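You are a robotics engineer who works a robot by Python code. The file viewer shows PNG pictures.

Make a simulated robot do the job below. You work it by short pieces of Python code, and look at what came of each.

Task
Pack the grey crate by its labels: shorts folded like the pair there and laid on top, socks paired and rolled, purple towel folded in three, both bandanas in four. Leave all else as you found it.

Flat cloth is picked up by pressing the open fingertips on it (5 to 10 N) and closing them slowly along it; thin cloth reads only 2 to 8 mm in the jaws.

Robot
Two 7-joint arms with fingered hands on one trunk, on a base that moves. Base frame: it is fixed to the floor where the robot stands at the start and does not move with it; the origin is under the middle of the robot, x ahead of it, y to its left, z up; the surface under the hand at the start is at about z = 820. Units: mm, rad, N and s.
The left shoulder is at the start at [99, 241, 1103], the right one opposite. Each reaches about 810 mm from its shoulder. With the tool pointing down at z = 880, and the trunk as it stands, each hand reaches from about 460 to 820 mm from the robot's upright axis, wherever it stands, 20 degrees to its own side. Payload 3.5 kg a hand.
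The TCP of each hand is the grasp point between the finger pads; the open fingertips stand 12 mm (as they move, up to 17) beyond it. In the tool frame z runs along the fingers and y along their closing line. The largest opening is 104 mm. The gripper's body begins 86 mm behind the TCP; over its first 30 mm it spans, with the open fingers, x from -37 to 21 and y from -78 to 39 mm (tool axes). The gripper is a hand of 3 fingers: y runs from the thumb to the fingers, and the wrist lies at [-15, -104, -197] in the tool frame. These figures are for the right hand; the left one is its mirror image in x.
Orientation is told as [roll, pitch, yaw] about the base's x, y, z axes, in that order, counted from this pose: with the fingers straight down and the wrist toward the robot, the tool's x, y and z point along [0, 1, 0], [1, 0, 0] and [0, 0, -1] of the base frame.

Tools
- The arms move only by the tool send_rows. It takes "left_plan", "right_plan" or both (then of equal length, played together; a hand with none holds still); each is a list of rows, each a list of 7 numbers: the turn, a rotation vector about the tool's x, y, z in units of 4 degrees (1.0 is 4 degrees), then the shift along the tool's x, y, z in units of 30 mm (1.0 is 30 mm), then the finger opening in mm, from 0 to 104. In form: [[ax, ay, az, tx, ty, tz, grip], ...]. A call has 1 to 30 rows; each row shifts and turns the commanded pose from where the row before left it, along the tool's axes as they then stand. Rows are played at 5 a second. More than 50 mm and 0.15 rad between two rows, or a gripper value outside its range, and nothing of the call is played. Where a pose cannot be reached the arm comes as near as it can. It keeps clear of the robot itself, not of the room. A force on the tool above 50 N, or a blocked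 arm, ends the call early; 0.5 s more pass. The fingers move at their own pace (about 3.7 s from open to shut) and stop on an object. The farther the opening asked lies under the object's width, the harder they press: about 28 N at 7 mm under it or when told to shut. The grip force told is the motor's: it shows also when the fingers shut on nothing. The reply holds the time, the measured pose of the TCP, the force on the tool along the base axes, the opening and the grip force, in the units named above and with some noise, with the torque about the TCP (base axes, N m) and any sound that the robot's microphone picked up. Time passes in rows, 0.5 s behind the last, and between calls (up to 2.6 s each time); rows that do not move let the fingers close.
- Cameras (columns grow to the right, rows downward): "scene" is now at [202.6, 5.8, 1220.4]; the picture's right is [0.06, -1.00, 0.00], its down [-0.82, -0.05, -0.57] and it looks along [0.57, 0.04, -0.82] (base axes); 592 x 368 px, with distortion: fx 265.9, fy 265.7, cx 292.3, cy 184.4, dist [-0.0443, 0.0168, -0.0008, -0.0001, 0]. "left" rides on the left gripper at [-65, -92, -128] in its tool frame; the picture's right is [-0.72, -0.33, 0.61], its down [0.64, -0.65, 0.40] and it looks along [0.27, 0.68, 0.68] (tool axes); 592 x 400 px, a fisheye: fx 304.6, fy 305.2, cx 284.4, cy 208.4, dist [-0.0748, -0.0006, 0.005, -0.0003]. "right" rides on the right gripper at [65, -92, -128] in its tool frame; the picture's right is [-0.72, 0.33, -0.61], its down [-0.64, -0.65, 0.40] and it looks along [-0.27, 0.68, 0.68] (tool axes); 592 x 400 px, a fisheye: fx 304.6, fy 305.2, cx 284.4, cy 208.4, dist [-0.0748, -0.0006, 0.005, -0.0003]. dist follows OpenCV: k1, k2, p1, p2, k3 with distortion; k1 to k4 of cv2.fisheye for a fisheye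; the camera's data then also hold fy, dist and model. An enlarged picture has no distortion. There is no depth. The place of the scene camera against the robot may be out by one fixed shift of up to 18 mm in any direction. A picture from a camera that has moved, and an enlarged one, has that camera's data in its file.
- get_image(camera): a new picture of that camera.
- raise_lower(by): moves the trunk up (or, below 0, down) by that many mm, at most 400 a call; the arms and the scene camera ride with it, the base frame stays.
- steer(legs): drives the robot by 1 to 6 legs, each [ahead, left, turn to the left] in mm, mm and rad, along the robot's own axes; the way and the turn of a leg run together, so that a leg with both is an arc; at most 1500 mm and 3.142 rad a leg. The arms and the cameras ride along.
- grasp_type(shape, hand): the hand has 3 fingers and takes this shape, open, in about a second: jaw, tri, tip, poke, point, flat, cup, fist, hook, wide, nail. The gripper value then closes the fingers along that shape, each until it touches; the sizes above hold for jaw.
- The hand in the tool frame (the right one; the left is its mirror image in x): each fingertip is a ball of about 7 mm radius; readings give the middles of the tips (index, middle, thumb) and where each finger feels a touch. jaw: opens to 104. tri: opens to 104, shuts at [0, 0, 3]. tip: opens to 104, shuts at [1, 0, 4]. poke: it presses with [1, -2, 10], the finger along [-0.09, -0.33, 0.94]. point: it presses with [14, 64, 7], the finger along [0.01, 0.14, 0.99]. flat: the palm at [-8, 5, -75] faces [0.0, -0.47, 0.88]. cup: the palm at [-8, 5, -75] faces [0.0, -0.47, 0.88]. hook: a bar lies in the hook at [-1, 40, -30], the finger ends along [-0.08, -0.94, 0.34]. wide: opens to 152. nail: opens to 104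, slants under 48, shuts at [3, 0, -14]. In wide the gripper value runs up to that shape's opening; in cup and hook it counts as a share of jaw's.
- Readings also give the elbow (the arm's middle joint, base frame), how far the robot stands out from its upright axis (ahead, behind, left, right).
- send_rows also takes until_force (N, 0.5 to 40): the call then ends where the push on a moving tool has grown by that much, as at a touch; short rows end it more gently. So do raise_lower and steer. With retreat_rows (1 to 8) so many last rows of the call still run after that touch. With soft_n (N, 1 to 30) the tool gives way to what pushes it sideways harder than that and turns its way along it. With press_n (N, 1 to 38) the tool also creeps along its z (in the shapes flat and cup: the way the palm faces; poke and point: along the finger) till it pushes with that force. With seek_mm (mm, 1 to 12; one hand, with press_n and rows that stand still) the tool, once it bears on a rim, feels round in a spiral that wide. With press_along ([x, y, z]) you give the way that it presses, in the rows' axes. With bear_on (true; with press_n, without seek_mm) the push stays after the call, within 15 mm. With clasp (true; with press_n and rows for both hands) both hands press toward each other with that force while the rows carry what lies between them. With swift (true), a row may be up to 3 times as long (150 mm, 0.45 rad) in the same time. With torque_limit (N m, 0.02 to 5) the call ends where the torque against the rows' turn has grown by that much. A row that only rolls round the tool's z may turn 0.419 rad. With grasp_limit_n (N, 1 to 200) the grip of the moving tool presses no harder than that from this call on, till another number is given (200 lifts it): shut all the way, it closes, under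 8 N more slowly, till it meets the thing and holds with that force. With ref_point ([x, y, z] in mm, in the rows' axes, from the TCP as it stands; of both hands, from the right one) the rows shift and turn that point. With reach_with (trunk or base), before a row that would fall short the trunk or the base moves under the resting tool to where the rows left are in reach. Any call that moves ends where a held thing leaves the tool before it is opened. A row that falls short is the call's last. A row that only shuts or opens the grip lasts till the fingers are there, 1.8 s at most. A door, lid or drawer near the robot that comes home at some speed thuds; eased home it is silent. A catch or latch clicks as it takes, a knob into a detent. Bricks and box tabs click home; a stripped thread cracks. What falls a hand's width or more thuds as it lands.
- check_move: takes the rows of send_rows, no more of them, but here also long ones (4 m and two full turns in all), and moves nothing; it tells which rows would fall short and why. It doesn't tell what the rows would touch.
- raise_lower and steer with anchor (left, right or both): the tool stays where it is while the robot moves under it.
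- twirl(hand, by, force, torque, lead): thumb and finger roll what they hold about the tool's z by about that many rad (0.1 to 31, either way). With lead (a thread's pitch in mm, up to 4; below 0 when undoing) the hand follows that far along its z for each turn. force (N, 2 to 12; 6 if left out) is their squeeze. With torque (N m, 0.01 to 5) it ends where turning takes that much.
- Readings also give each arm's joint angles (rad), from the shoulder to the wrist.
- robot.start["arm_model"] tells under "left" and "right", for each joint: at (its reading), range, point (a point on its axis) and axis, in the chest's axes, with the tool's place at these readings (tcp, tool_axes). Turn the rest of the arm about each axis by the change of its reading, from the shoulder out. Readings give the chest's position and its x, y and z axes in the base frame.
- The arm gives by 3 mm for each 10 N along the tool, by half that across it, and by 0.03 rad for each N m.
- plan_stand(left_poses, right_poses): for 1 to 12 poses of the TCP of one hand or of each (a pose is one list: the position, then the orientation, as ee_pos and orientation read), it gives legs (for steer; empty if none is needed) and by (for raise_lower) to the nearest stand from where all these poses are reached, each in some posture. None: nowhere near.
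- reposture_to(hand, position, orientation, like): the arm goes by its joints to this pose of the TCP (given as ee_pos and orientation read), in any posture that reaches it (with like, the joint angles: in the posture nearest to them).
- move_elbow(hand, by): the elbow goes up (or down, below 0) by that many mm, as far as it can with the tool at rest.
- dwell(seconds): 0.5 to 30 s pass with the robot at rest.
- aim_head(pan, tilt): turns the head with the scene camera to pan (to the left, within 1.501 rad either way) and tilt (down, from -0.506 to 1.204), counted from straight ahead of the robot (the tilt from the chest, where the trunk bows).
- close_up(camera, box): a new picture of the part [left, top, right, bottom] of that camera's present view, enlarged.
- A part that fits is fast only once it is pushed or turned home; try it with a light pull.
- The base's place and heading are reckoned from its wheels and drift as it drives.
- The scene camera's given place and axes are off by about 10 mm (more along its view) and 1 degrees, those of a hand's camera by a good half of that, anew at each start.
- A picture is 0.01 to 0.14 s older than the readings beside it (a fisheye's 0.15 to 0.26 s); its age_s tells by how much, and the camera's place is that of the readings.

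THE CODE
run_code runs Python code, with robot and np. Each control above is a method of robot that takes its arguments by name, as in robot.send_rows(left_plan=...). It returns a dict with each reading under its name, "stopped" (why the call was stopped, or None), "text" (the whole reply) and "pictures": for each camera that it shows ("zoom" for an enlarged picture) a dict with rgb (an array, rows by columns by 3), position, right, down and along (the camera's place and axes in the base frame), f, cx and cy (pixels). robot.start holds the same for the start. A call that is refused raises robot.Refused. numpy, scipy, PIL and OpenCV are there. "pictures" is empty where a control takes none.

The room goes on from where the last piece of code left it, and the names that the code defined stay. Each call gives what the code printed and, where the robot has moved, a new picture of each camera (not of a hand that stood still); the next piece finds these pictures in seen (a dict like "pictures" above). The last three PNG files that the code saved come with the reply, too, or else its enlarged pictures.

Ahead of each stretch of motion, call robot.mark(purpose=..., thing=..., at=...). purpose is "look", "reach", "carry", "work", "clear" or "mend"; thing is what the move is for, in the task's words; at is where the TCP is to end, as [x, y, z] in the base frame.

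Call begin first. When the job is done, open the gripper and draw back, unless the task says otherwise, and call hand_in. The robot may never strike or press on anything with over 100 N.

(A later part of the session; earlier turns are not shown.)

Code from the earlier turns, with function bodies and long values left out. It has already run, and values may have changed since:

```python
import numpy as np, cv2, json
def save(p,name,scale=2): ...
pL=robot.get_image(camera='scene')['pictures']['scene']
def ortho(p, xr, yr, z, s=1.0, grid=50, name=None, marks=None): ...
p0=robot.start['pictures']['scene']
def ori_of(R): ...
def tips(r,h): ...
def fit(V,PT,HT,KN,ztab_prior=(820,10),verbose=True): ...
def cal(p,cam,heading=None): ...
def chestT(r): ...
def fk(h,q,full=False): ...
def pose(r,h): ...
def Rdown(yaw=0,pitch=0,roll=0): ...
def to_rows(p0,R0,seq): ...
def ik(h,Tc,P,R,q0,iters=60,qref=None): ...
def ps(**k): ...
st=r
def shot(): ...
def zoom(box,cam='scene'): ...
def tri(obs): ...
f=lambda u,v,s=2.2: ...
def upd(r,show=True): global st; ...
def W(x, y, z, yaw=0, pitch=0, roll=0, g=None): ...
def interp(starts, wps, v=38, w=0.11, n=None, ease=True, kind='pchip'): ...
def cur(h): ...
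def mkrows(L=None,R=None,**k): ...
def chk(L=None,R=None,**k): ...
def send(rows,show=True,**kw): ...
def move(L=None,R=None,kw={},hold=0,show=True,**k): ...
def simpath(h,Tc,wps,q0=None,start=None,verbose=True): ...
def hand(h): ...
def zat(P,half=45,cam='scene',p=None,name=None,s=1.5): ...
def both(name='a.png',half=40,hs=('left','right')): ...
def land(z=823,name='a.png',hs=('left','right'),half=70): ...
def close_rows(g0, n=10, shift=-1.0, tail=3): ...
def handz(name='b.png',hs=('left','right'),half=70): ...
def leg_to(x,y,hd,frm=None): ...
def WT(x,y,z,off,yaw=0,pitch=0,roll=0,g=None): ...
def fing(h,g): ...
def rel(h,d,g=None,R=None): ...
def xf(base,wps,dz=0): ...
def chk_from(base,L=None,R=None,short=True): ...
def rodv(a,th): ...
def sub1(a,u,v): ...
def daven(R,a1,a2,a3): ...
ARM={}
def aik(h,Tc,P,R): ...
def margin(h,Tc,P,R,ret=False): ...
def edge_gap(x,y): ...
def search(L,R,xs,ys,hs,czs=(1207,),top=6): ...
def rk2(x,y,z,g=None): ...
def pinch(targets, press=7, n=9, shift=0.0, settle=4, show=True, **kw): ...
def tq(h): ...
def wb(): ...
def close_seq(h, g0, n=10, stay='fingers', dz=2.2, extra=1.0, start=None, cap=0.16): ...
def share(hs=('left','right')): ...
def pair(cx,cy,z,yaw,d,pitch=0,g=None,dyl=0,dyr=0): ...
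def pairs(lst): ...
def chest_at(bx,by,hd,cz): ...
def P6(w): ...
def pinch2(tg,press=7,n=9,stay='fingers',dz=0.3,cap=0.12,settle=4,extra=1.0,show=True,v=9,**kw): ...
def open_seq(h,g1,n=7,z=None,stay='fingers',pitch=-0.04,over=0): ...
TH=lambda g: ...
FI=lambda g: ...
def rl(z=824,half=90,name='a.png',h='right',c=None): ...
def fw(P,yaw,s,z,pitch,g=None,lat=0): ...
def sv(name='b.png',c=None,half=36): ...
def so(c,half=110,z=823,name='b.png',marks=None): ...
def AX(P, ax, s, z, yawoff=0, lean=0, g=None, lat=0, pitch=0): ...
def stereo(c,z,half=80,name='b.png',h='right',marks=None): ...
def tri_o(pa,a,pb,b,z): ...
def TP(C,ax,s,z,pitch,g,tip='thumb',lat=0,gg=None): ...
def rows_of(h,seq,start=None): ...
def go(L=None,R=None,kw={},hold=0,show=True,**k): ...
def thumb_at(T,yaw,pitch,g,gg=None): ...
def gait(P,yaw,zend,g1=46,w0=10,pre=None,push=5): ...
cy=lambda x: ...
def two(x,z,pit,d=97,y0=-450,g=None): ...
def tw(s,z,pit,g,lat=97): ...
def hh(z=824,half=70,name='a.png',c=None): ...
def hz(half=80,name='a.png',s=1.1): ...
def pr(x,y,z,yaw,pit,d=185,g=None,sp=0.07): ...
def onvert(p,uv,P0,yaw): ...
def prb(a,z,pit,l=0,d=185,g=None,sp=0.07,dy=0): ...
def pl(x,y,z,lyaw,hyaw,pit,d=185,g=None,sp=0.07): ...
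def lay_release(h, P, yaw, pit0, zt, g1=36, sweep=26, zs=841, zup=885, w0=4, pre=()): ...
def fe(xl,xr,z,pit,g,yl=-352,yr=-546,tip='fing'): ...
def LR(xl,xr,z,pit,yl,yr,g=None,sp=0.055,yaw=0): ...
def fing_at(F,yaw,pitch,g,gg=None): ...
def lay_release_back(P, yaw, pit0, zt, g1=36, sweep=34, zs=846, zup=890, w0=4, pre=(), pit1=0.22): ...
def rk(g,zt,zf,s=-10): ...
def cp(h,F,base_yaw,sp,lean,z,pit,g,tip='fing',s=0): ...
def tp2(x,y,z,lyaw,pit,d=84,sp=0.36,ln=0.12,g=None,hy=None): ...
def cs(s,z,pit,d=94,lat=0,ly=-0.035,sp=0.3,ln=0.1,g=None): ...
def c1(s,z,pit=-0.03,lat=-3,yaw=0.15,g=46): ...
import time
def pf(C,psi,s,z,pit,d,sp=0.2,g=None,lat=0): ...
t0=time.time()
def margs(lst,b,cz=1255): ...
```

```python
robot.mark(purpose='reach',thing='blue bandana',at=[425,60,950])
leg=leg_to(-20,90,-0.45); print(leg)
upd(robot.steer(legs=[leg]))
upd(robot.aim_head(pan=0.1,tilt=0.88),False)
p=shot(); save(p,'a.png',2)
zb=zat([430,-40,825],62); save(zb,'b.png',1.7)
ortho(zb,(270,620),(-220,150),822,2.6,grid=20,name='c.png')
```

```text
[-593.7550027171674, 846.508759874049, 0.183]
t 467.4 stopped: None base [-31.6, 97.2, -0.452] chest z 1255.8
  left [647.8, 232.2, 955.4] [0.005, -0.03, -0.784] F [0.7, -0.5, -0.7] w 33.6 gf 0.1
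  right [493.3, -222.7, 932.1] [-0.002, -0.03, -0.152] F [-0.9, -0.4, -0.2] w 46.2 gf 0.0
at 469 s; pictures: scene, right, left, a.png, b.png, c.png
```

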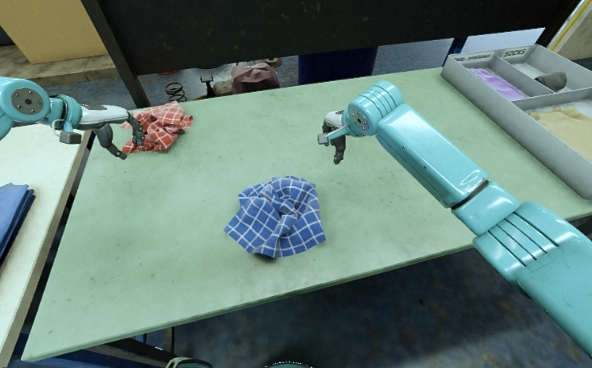

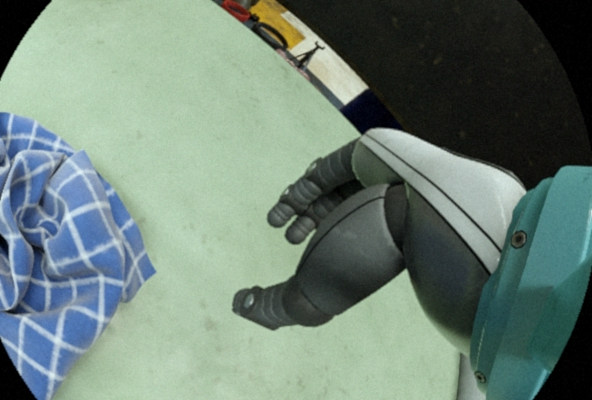

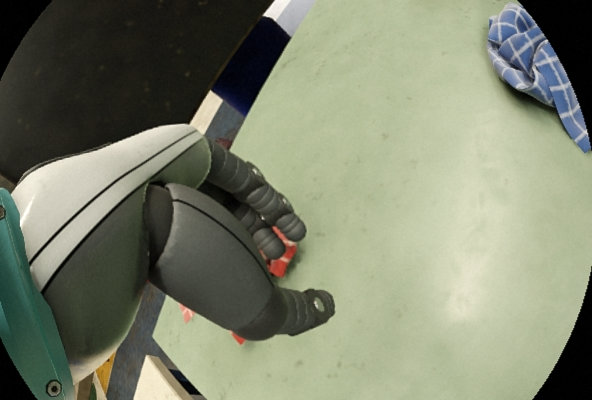

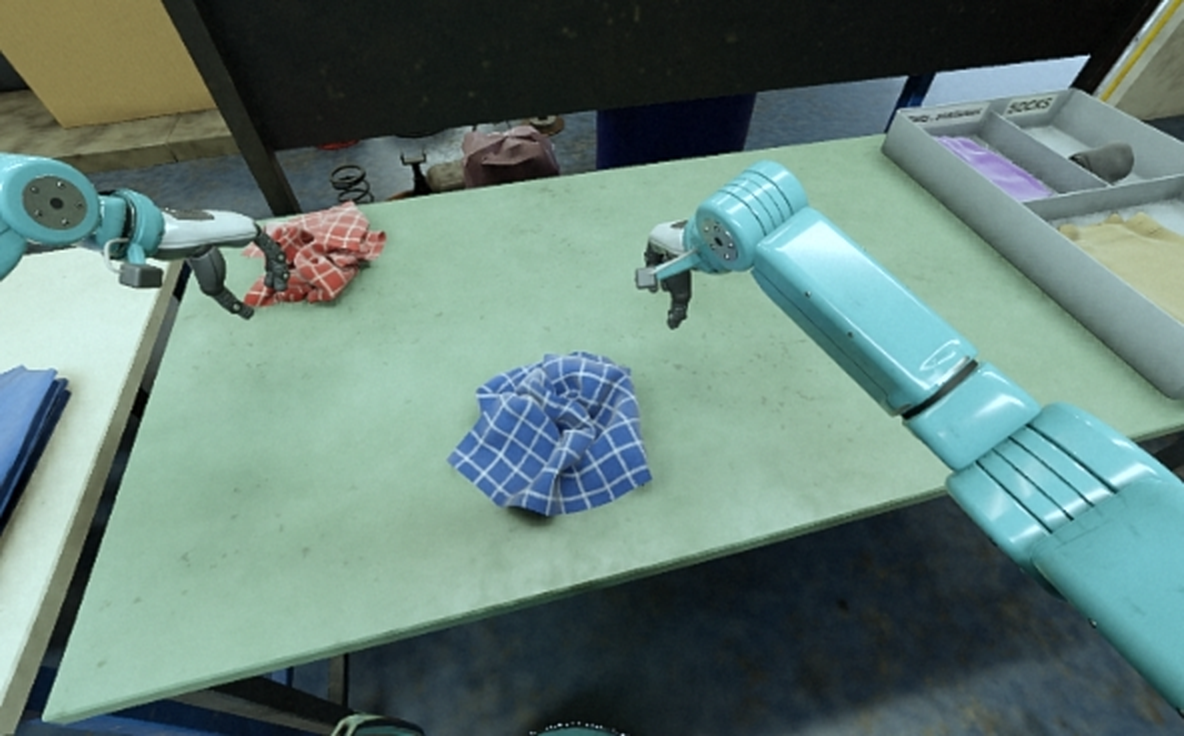

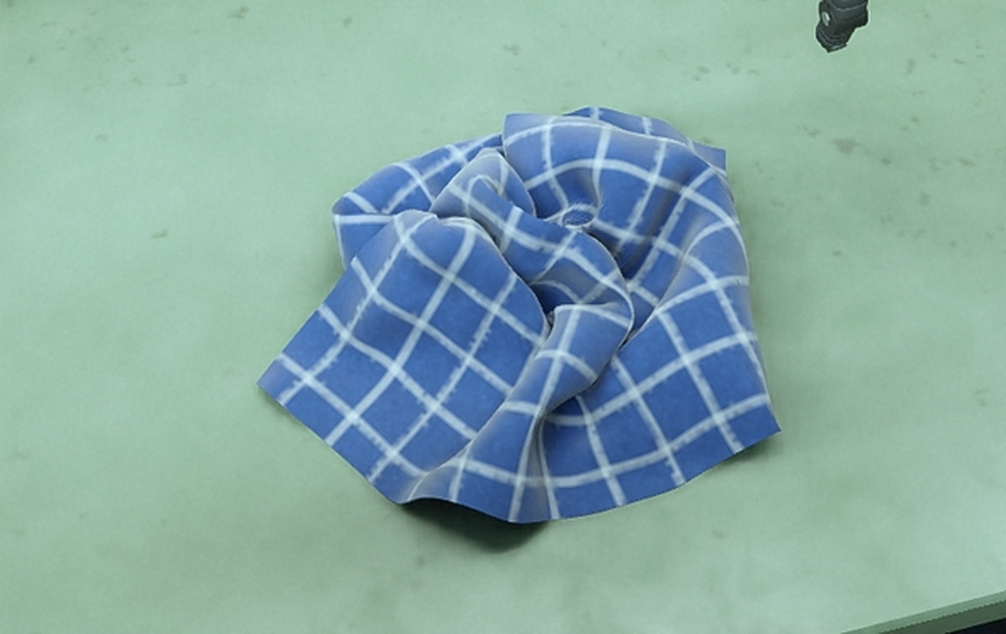

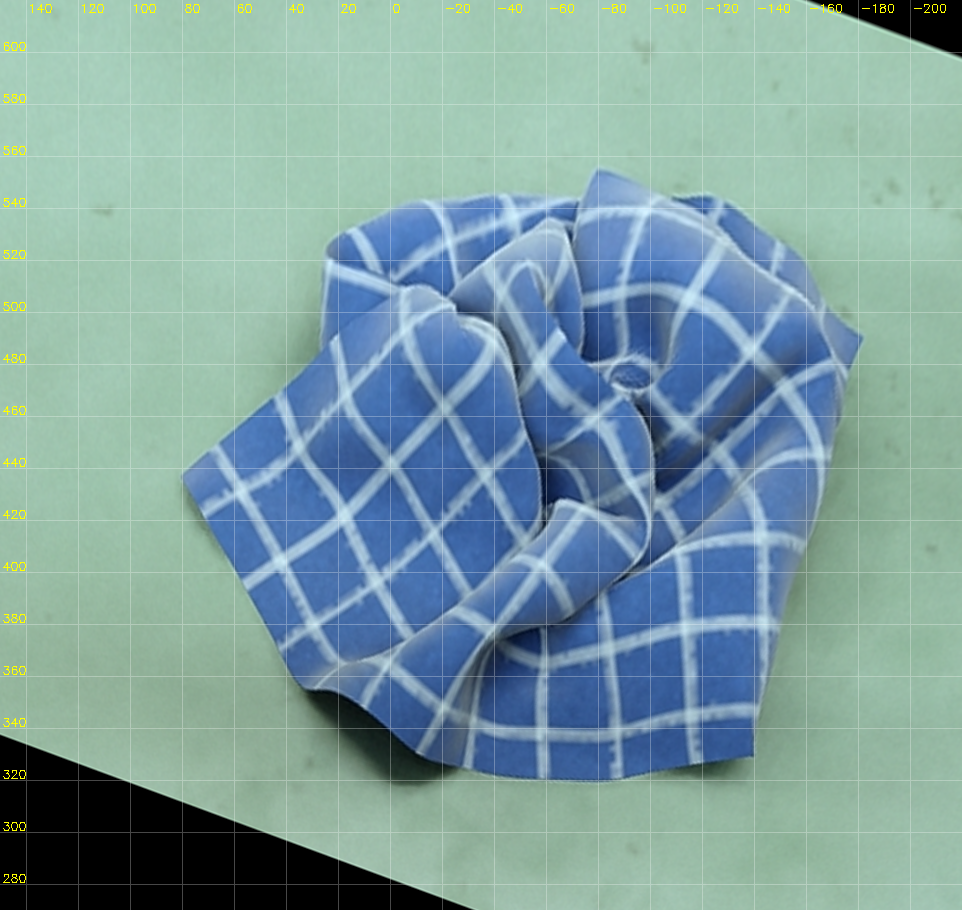

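```python
def uv_(yaw): return np.array([np.cos(yaw),np.sin(yaw)]),np.array([-np.sin(yaw),np.cos(yaw)])
def corner_pose(h,C,nyaw,sp,z,g=40,a=7,b=12,pit=-0.03,gg=None):
    # thumb a inside the held edge (inward normal nyaw) and b inside the side edge; z = thumb centre
    sg=1 if h=='left' else -1; u,n=uv_(nyaw); T=np.array(C[:2])+a*u-sg*b*n
    return thumb_at([T[0],T[1],z],nyaw-sg*sp,pit,g,gg)
A=np.array([437,80.]); B=np.array([329,-140.])
pl_=corner_pose('left',A,-1.03,0.22,872); pr_=corner_pose('right',B,0.03,0.22,872)
print(pl_[0],pr_[0])
robot.mark(purpose='reach',thing='blue bandana',at=[float(v) for v in pl_[0]])
go(L=[W(490,100,925,-1.1,-0.03,g=38),pl_],R=[W(400,-160,915,0.1,-0.03,g=42),pr_])
hh(822,70)
print(tips(st,'left'),tips(st,'right'))
```

```text
[439.118  41.333 875.339] [ 362.682 -120.89   875.339]
9 rows: every row is in reach
t 470.9 stopped: None base [-31.6, 97.5, -0.452] chest z 1255.4
  left [438.9, 41.2, 875.5] [-0.003, -0.033, -1.25] F [0.9, -0.6, -0.3] w 39.2 gf 0.0
  right [362.6, -120.9, 876.0] [0.0, -0.026, 0.25] F [-0.5, -0.2, 0.5] w 40.6 gf 0.0
   > left joints allow a turn about the tool's z of: [3.142, -1.92]
   > right joints allow a turn about the tool's z of: [1.571, -3.142]
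[[442.473  12.328 872.156]
 [457.403  18.775 872.461]
 [430.984  66.262 871.43 ]] [[ 388.188 -107.967  872.827]
 [ 391.81  -125.001  873.008]
 [ 336.185 -126.613  872.097]]
at 471 s; pictures: scene, right, left, a.png
```

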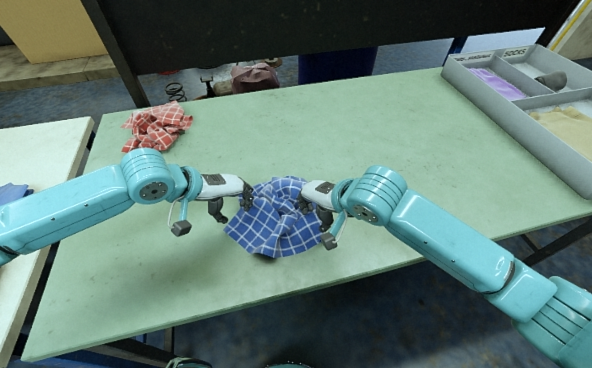

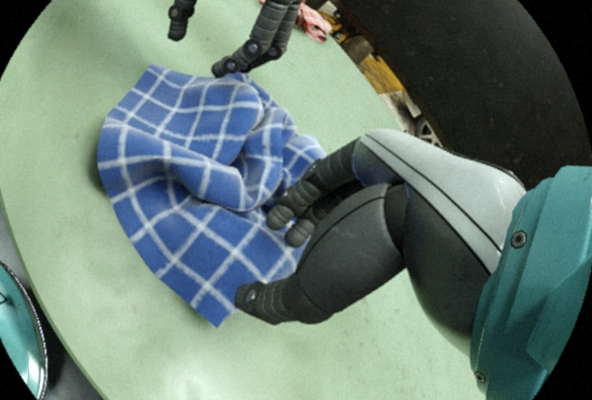

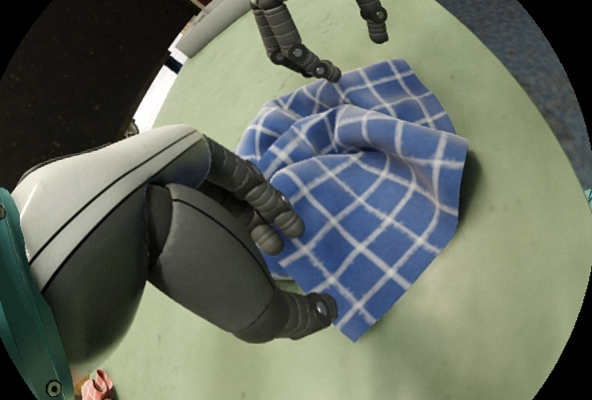

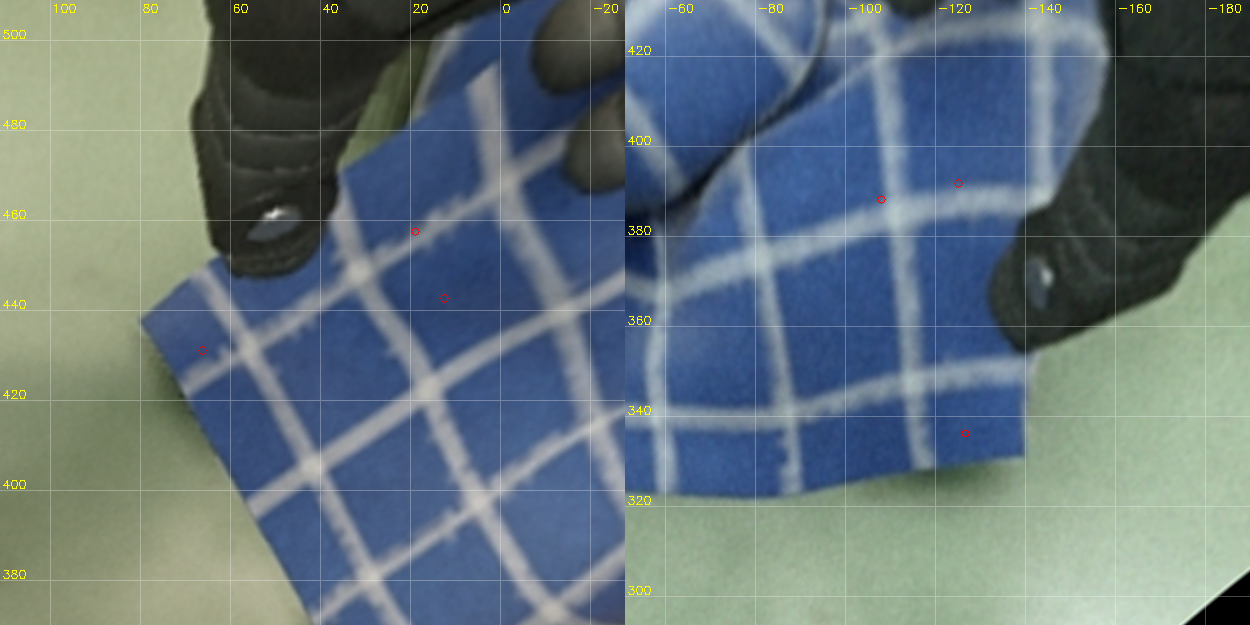

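```python
z=zat([465,25,828],50,cam='left'); save((255*(z['rgb']/255.)**0.6).astype(np.uint8),'a.png',1.3)
z=zat([400,-20,828],80,cam='right'); save((255*(z['rgb']/255.)**0.6).astype(np.uint8),'b.png',1.3)
save((255*(zb['rgb'][60:260,130:330]/255.)**0.7).astype(np.uint8),'c.png',4)
```

```text
at 471 s; pictures: a.png, b.png, c.png
```

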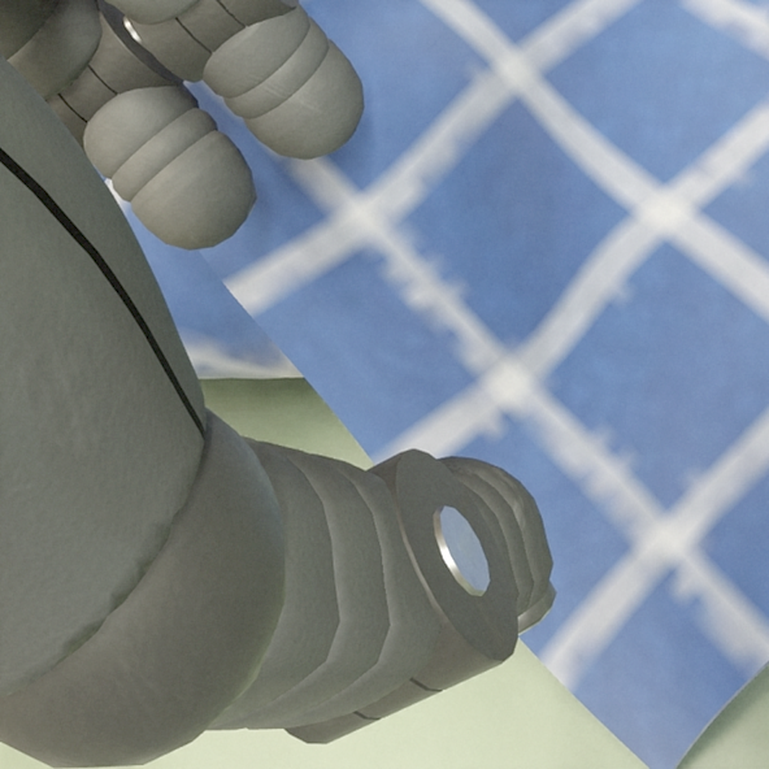

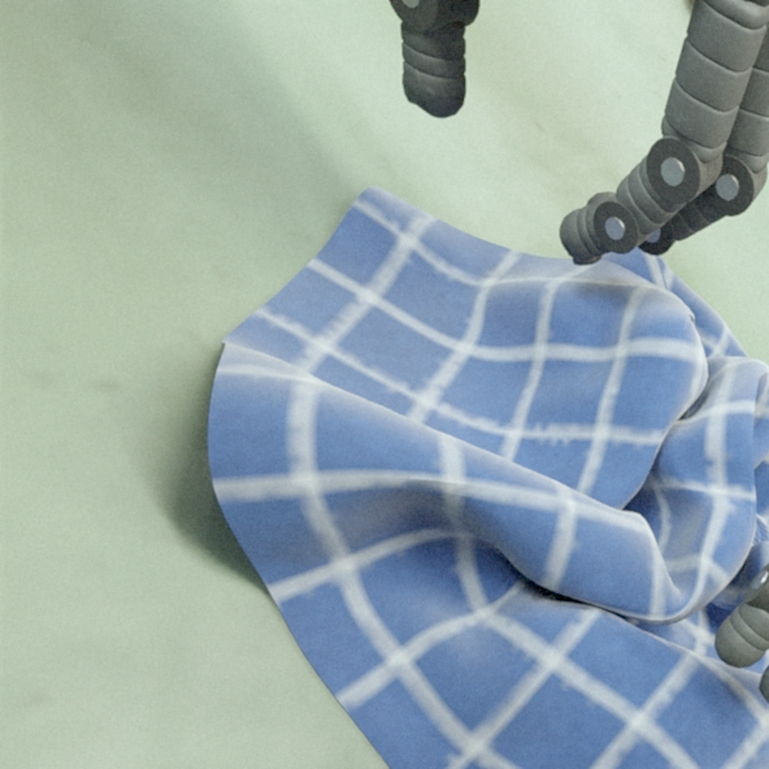

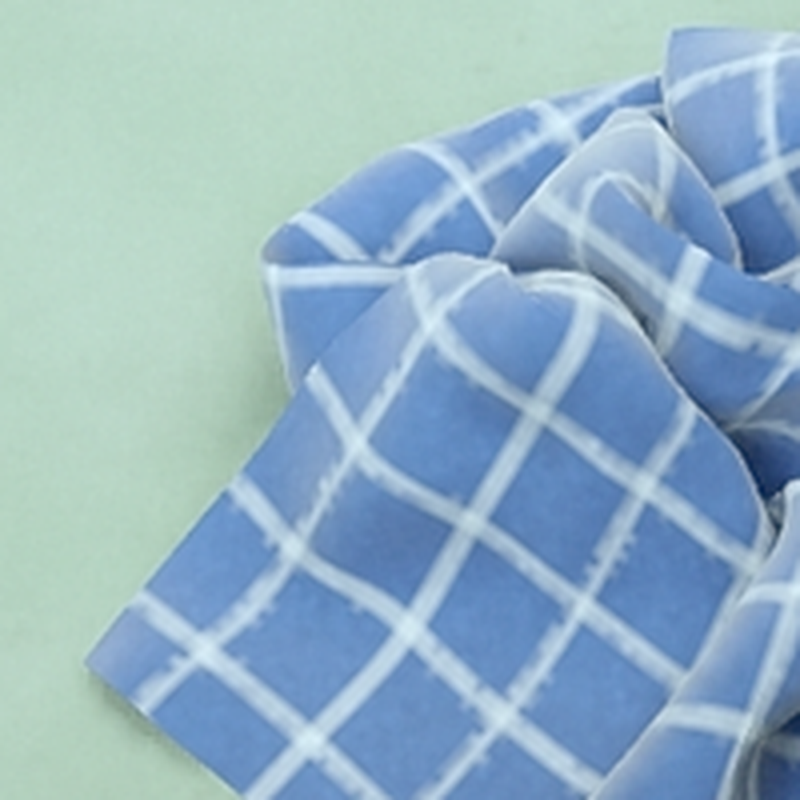

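```python
tl=corner_pose('left',[437,80],-1.03,0.42,829,g=36,a=8,b=13); tr=corner_pose('right',[330,-140],0.03,0.36,829,g=36,a=8,b=12)
robot.mark(purpose='reach',thing='blue bandana',at=[float(v) for v in tl[0]])
move(L=[corner_pose('left',[437,80],-1.03,0.42,838,g=36,a=8,b=13)],R=[corner_pose('right',[330,-140],0.03,0.36,838,g=36,a=8,b=12)],v=20,w=0.08,show=False)
pinch2({'left':tl,'right':tr},press=6.5,n=9,stay='fingers',dz=0.0,cap=0.12,settle=3)
print(tips(st,'left'),tips(st,'right'))
hz(70)
```

```text
t 475.8 stopped: None base [-31.6, 97.4, -0.452] chest z 1255.8
  left [435.5, 24.2, 830.5] [0.002, -0.077, -1.449] F [1.5, -0.8, 8.1] w 3.8 gf 27.9
  right [375.4, -110.7, 831.5] [0.005, -0.077, 0.394] F [-1.3, 0.5, 7.2] w 3.8 gf 27.7
   > left joints allow a turn about the tool's z of: [2.793, -2.443]
   > right joints allow a turn about the tool's z of: [1.396, -1.92]
[[428.746  14.424 827.158]
 [447.38   20.185 829.036]
 [433.577  24.251 831.578]] [[ 380.164 -102.424  829.506]
 [ 387.829 -118.945  829.07 ]
 [ 375.691 -112.538  833.263]]
at 476 s; pictures: scene, right, left, a.png
```

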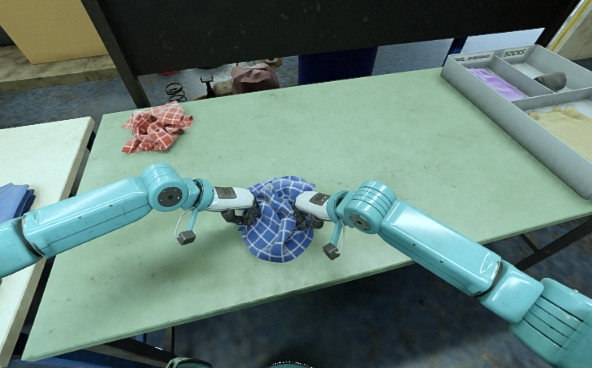

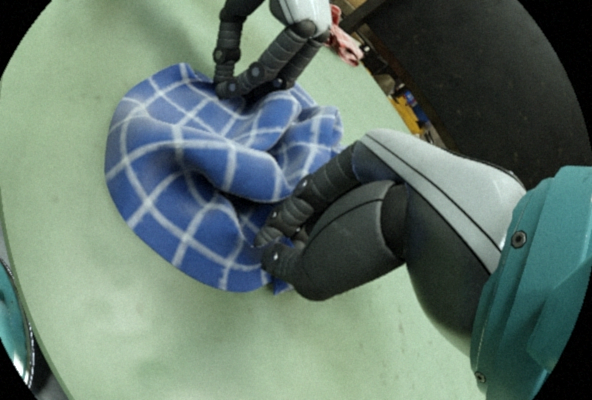

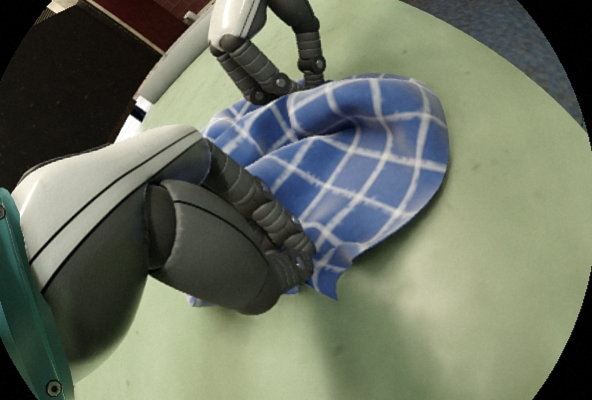

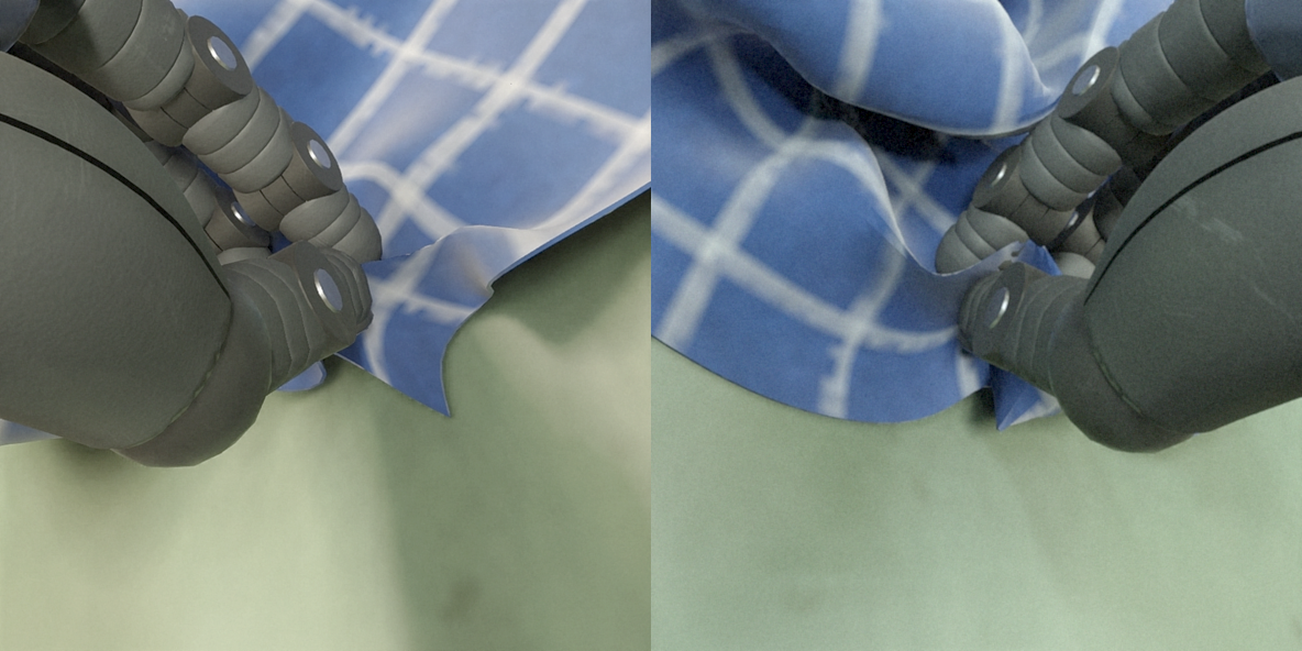

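```python
O=np.array([-31.6,97.4]); psi=-0.52
def f1(s,z,pit,d=250,g=None,lat=30,sp=0.36): return pf(O,psi,s,z,pit,d,sp,g,lat)
for cz in (1210,1255):
    print(cz,margs([f1(440,950,0),f1(400,1150,0),f1(400,1150,0.2),f1(380,1110,0.2),f1(560,1030,0),f1(720,920,-0.1),f1(720,920,-0.3),f1(520,900,-0.3),f1(470,838,-0.1),f1(470,838,-0.3)],(-31.6,97.4,-0.452),cz))
robot.mark(purpose='work',thing='blue bandana (shake out)',at=[float(v) for v in f1(410,1150,0.05)[0][0]])
L,R=pairs([(W(437,28,860,-1.42,-0.06),W(374,-113,860,0.37,-0.06)),f1(455,960,-0.02,205,lat=55,sp=0.62),f1(440,1050,0.0,236,lat=40,sp=0.42),f1(410,1150,0.08,246)])
go(L,R,v=26,hold=2)
p=shot(); save(p,'a.png',2)
```

```text
1210 [(0.29, 0.21), (0.24, 0.18), (0.42, 0.36), (0.28, 0.22), (0.79, 0.68), (0.11, 0.37), (0.37, 0.64), (0.52, 0.42), (0.52, 0.44), (0.47, 0.39)]
1255 [(0.37, 0.29), (0.2, 0.14), (0.38, 0.31), (0.26, 0.19), (0.84, 0.72), (-0.09, 0.18), (0.15, 0.42), (0.65, 0.55), (0.67, 0.58), (0.63, 0.55)]
15 rows: every row is in reach
t 479.6 stopped: None base [-31.6, 97.5, -0.452] chest z 1255.2
  left [400.7, 26.1, 1145.8] [0.0, 0.086, -0.883] F [0.5, -0.3, -0.4] w 0.3 gf 27.9
  right [278.5, -186.0, 1146.6] [-0.004, 0.087, -0.162] F [-0.1, -0.9, -0.7] w 3.1 gf 28.2
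   > left joints allow a turn about the tool's z of: [3.491, -2.618]
   > right joints allow a turn about the tool's z of: [2.443, -3.665]
at 480 s; pictures: scene, right, left, a.png
```

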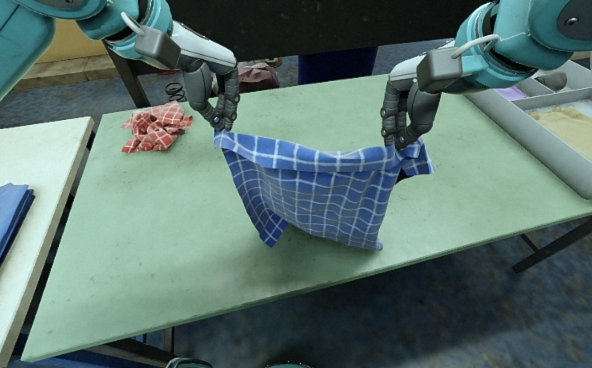

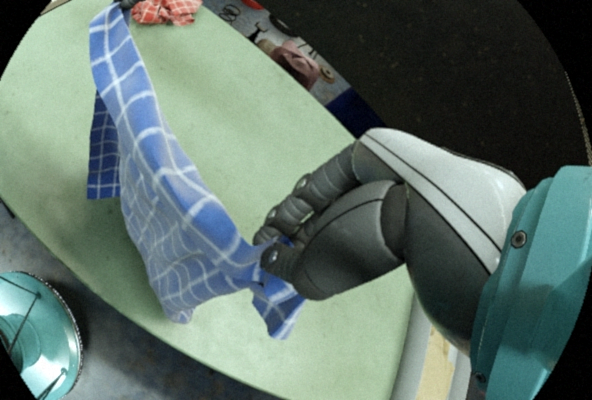

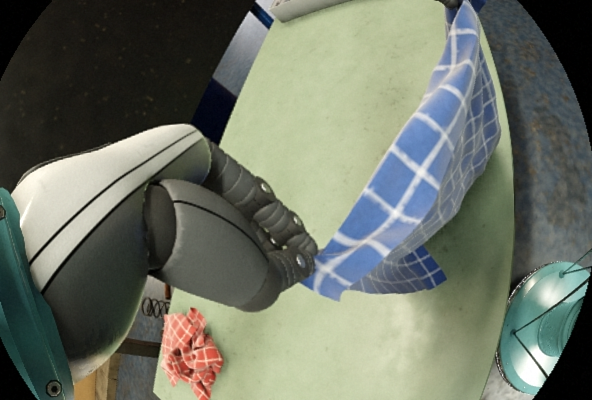

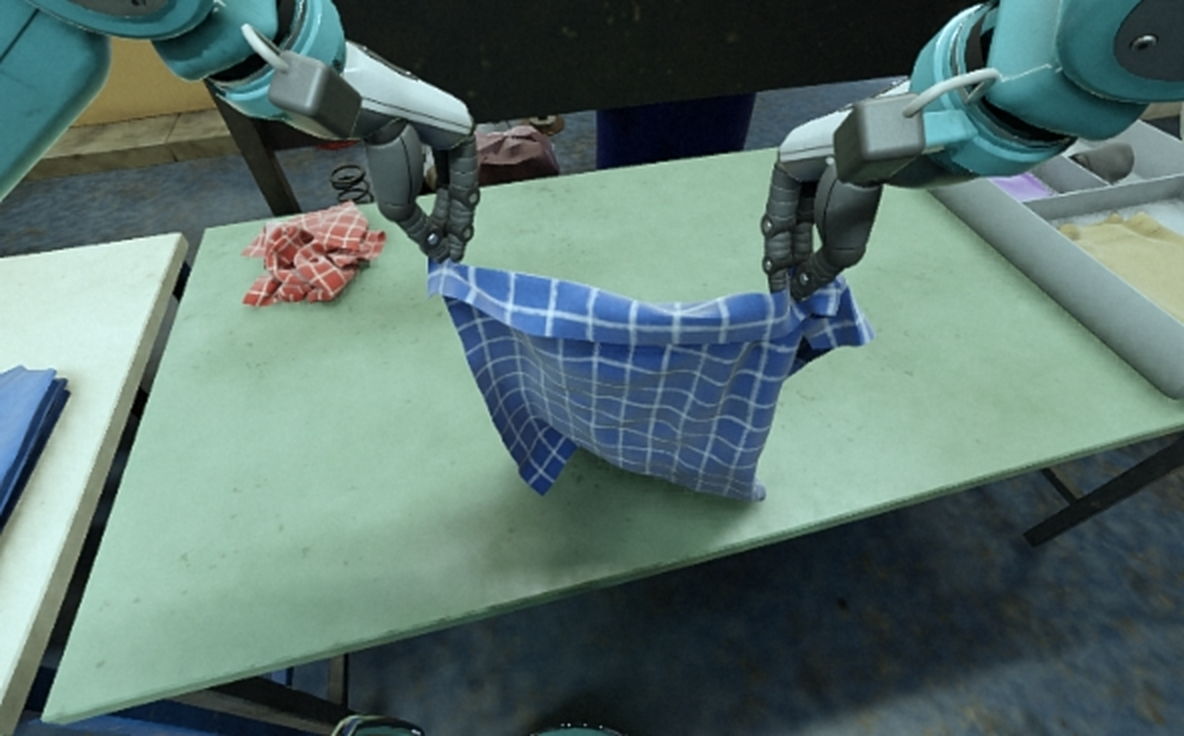

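```python
hz(60,name='a.png')
z=zat([350,-80,990],85); save((255*(z['rgb']/255.)**0.7).astype(np.uint8),'b.png',1.8)
ims=[zat([350,-80,880],110,cam=h)['rgb'] for h in('left','right')]
save((255*(np.hstack(ims)/255.)**0.7).astype(np.uint8),'c.png',1.1)
print(st['text'])
```

```text
clock: 479.6
left_ee_pos: [400.7, 26.1, 1145.8]
left_orientation: [0.0, 0.086, -0.883]
left_force: [0.5, -0.3, -0.4]
left_mean force: [0.24, -0.21, -0.5]
left_ft_torque: [0.0, 0.1, -0.07]
left_width: 0.3
left_gripper_force: 27.9
left_shape: jaw
left_fingertips: [[-5.9, 8.8, 4.0], [10.6, 3.2, 1.2], [-3.1, -0.1, 0.3]]
left_joint angles: [1.407, 0.668, -0.901, 2.189, 1.213, -1.775, 0.874]
left_elbow: [416.0, 336.0, 1207.0]
right_ee_pos: [278.5, -186.0, 1146.6]
right_orientation: [-0.004, 0.087, -0.162]
right_force: [-0.1, -0.9, -0.7]
right_mean force: [0.1, -0.47, -0.39]
right_ft_torque: [0.15, -0.04, 0.07]
right_width: 3.1
right_gripper_force: 28.2
right_shape: jaw
right_fingertips: [[6.7, 8.2, 3.8], [-11.4, 7.5, 3.1], [-1.8, -0.3, -1.8]]
right_joint angles: [1.422, 0.623, -0.911, 2.258, 1.182, -1.892, 1.089]
right_elbow: [71.0, -395.0, 1209.0]
left joints allow a turn about the tool's z of: [3.491, -2.618]
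right joints allow a turn about the tool's z of: [2.443, -3.665]
trunk travel left (down, up): [-350.0, 404.0]
robot x, y, heading: [-31.6, 97.5, -0.452]
stands out: [480.0, 240.0, 480.0, 470.0]
chest position: [-2.9, 83.2, 1255.2]
chest axes: [[0.8961, -0.4342, -0.0915], [0.436, 0.8999, 0.0], [0.0823, -0.0399, 0.9958]]
head pan, tilt: [0.101, 0.881]
at 481 s; pictures: a.png, b.png, c.png
```

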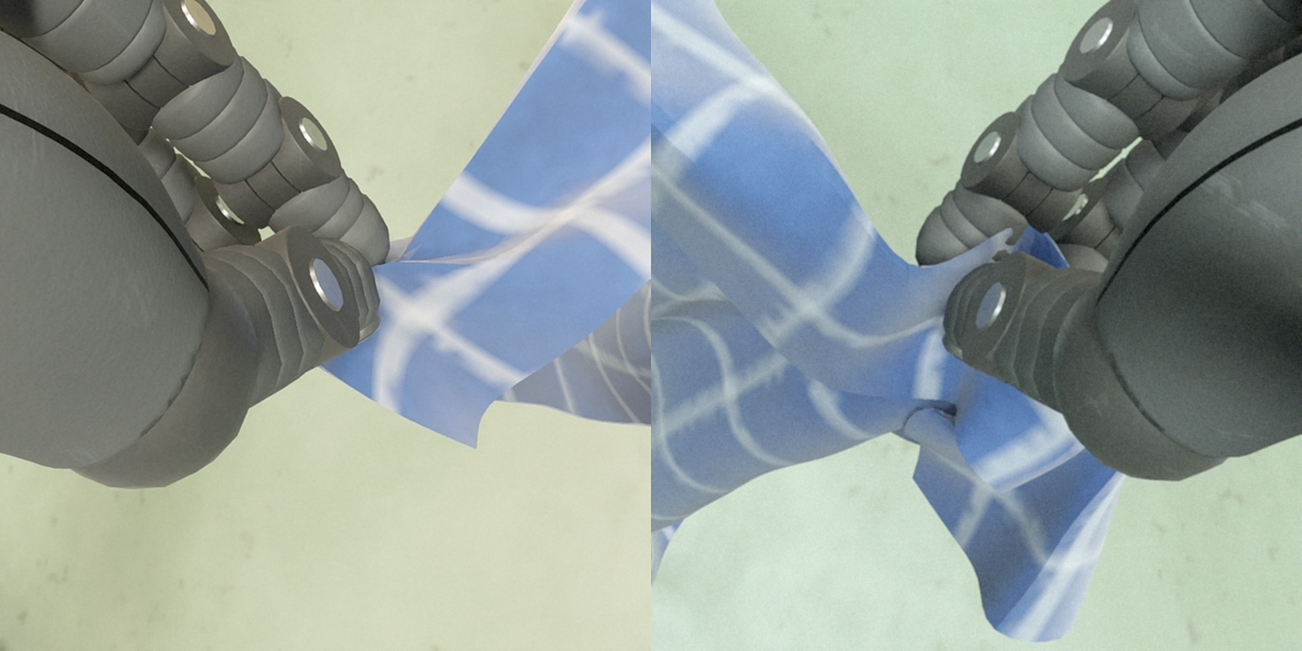

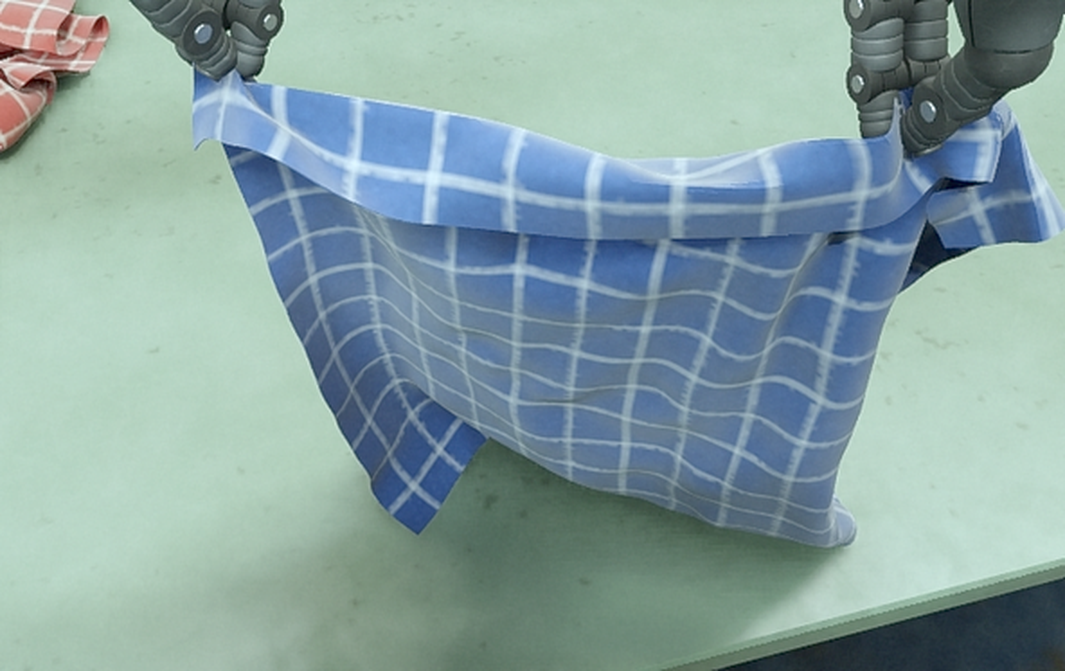

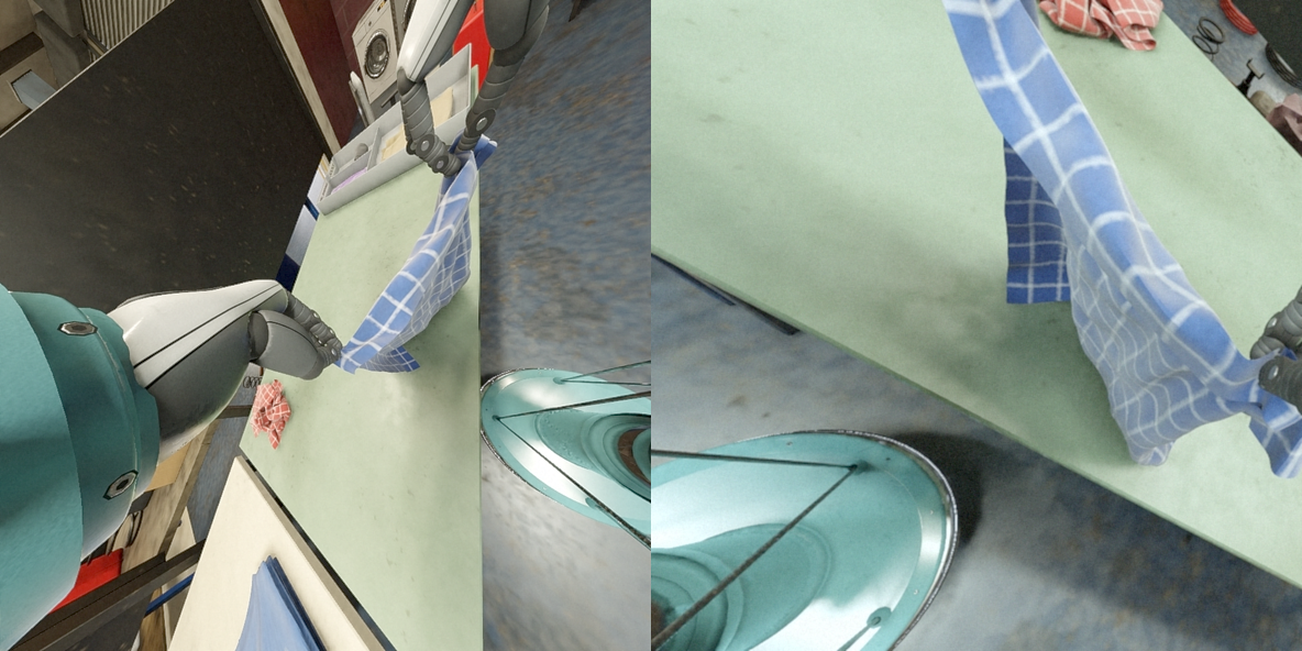

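```python
z=zoom([360,115,450,200]); save((255*(z['rgb']/255.)**0.6).astype(np.uint8),'a.png',1.6)
z=zoom([170,200,350,370],'right'); save((255*(z['rgb']/255.)**0.8).astype(np.uint8),'b.png',1.6)
z=zoom([420,0,520,150],'left'); save((255*(z['rgb']/255.)**0.6).astype(np.uint8),'c.png',1.6)
```

```text
at 481 s; pictures: a.png, b.png, c.png
```

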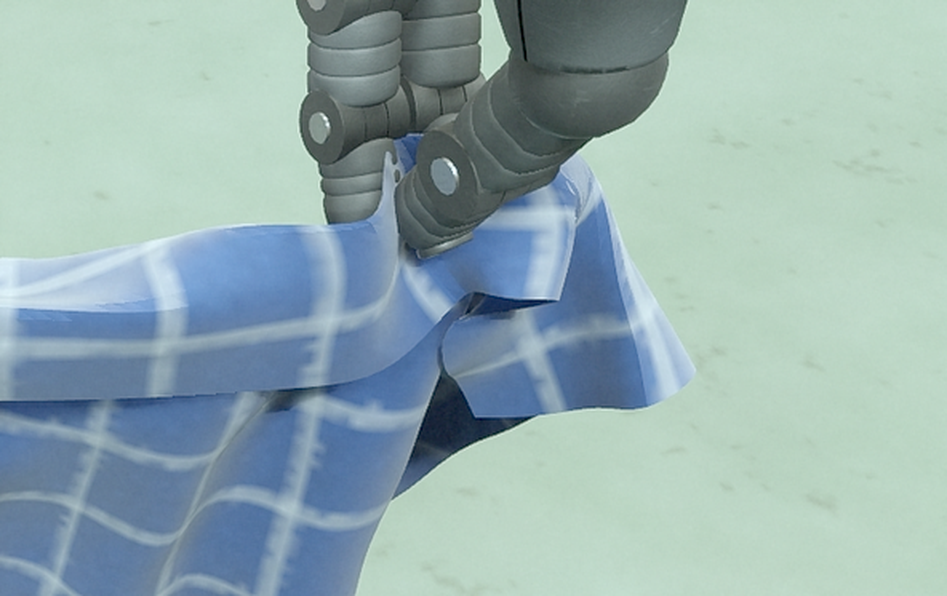

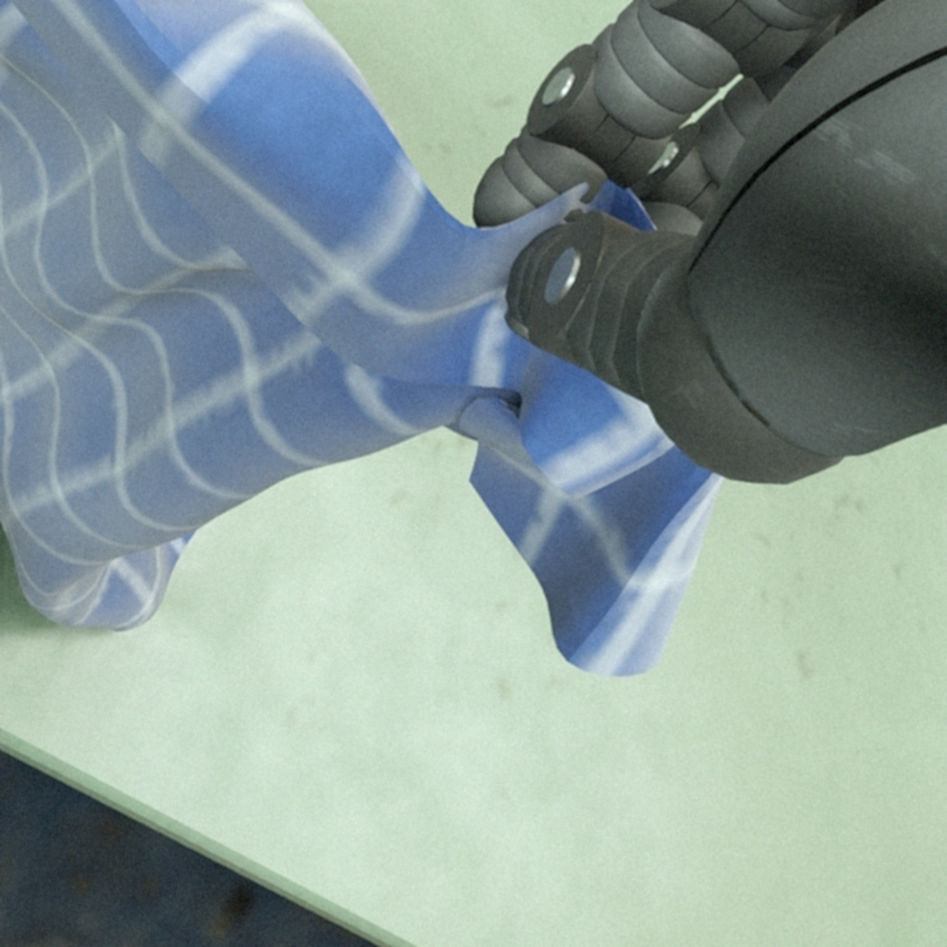

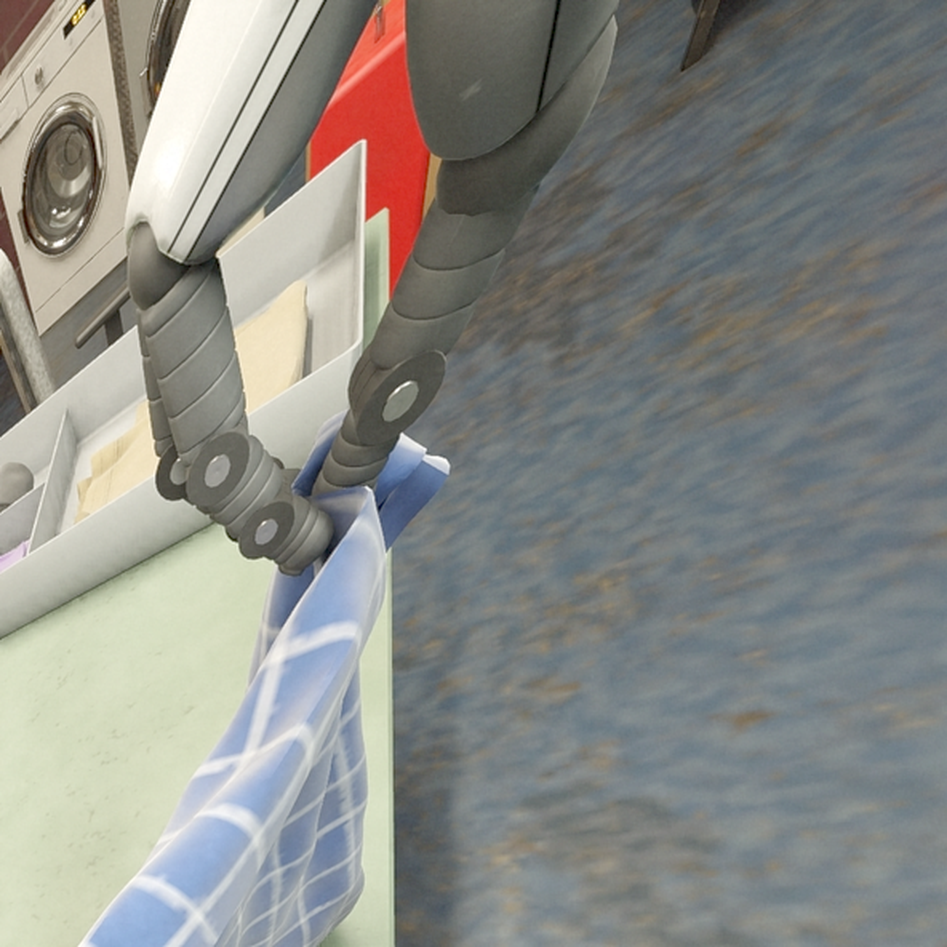

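```python
lst=[f1(480,1185,0.0,lat=10),f1(620,1190,-0.2,lat=-45),f1(720,1150,-0.35,lat=-80),f1(680,1040,-0.3,lat=-80),f1(590,930,-0.25,lat=-72),f1(510,868,-0.2,lat=-62),f1(465,848,-0.12,lat=-58)]
print(margs(lst,(-31.6,97.4,-0.452),1255))
L,R=pairs(lst)
robot.mark(purpose='mend',thing='blue bandana (doubled corner)',at=[float(v) for v in R[-1][0]])
go(L,R,v=30)
p=shot(); save(p,'a.png',2)
hz(110,'b.png')
```

```text
[(0.58, 0.46), (0.8, 0.86), (0.34, 0.8), (0.63, 1.06), (0.79, 0.76), (0.79, 0.58), (0.69, 0.49)]
27 rows: every row is in reach
t 486.6 stopped: None base [-31.6, 97.4, -0.452] chest z 1256.4
  left [405.3, -75.1, 847.1] [0.0, -0.117, -0.88] F [1.1, -0.9, 0.0] w 0.3 gf 27.8
  right [281.1, -293.8, 848.3] [-0.002, -0.121, -0.16] F [-0.4, -0.4, 0.2] w 3.1 gf 28.0
   > left joints allow a turn about the tool's z of: [3.316, -1.745]
   > right joints allow a turn about the tool's z of: [1.92, -3.84]
at 487 s; pictures: scene, right, left, a.png, b.png
```

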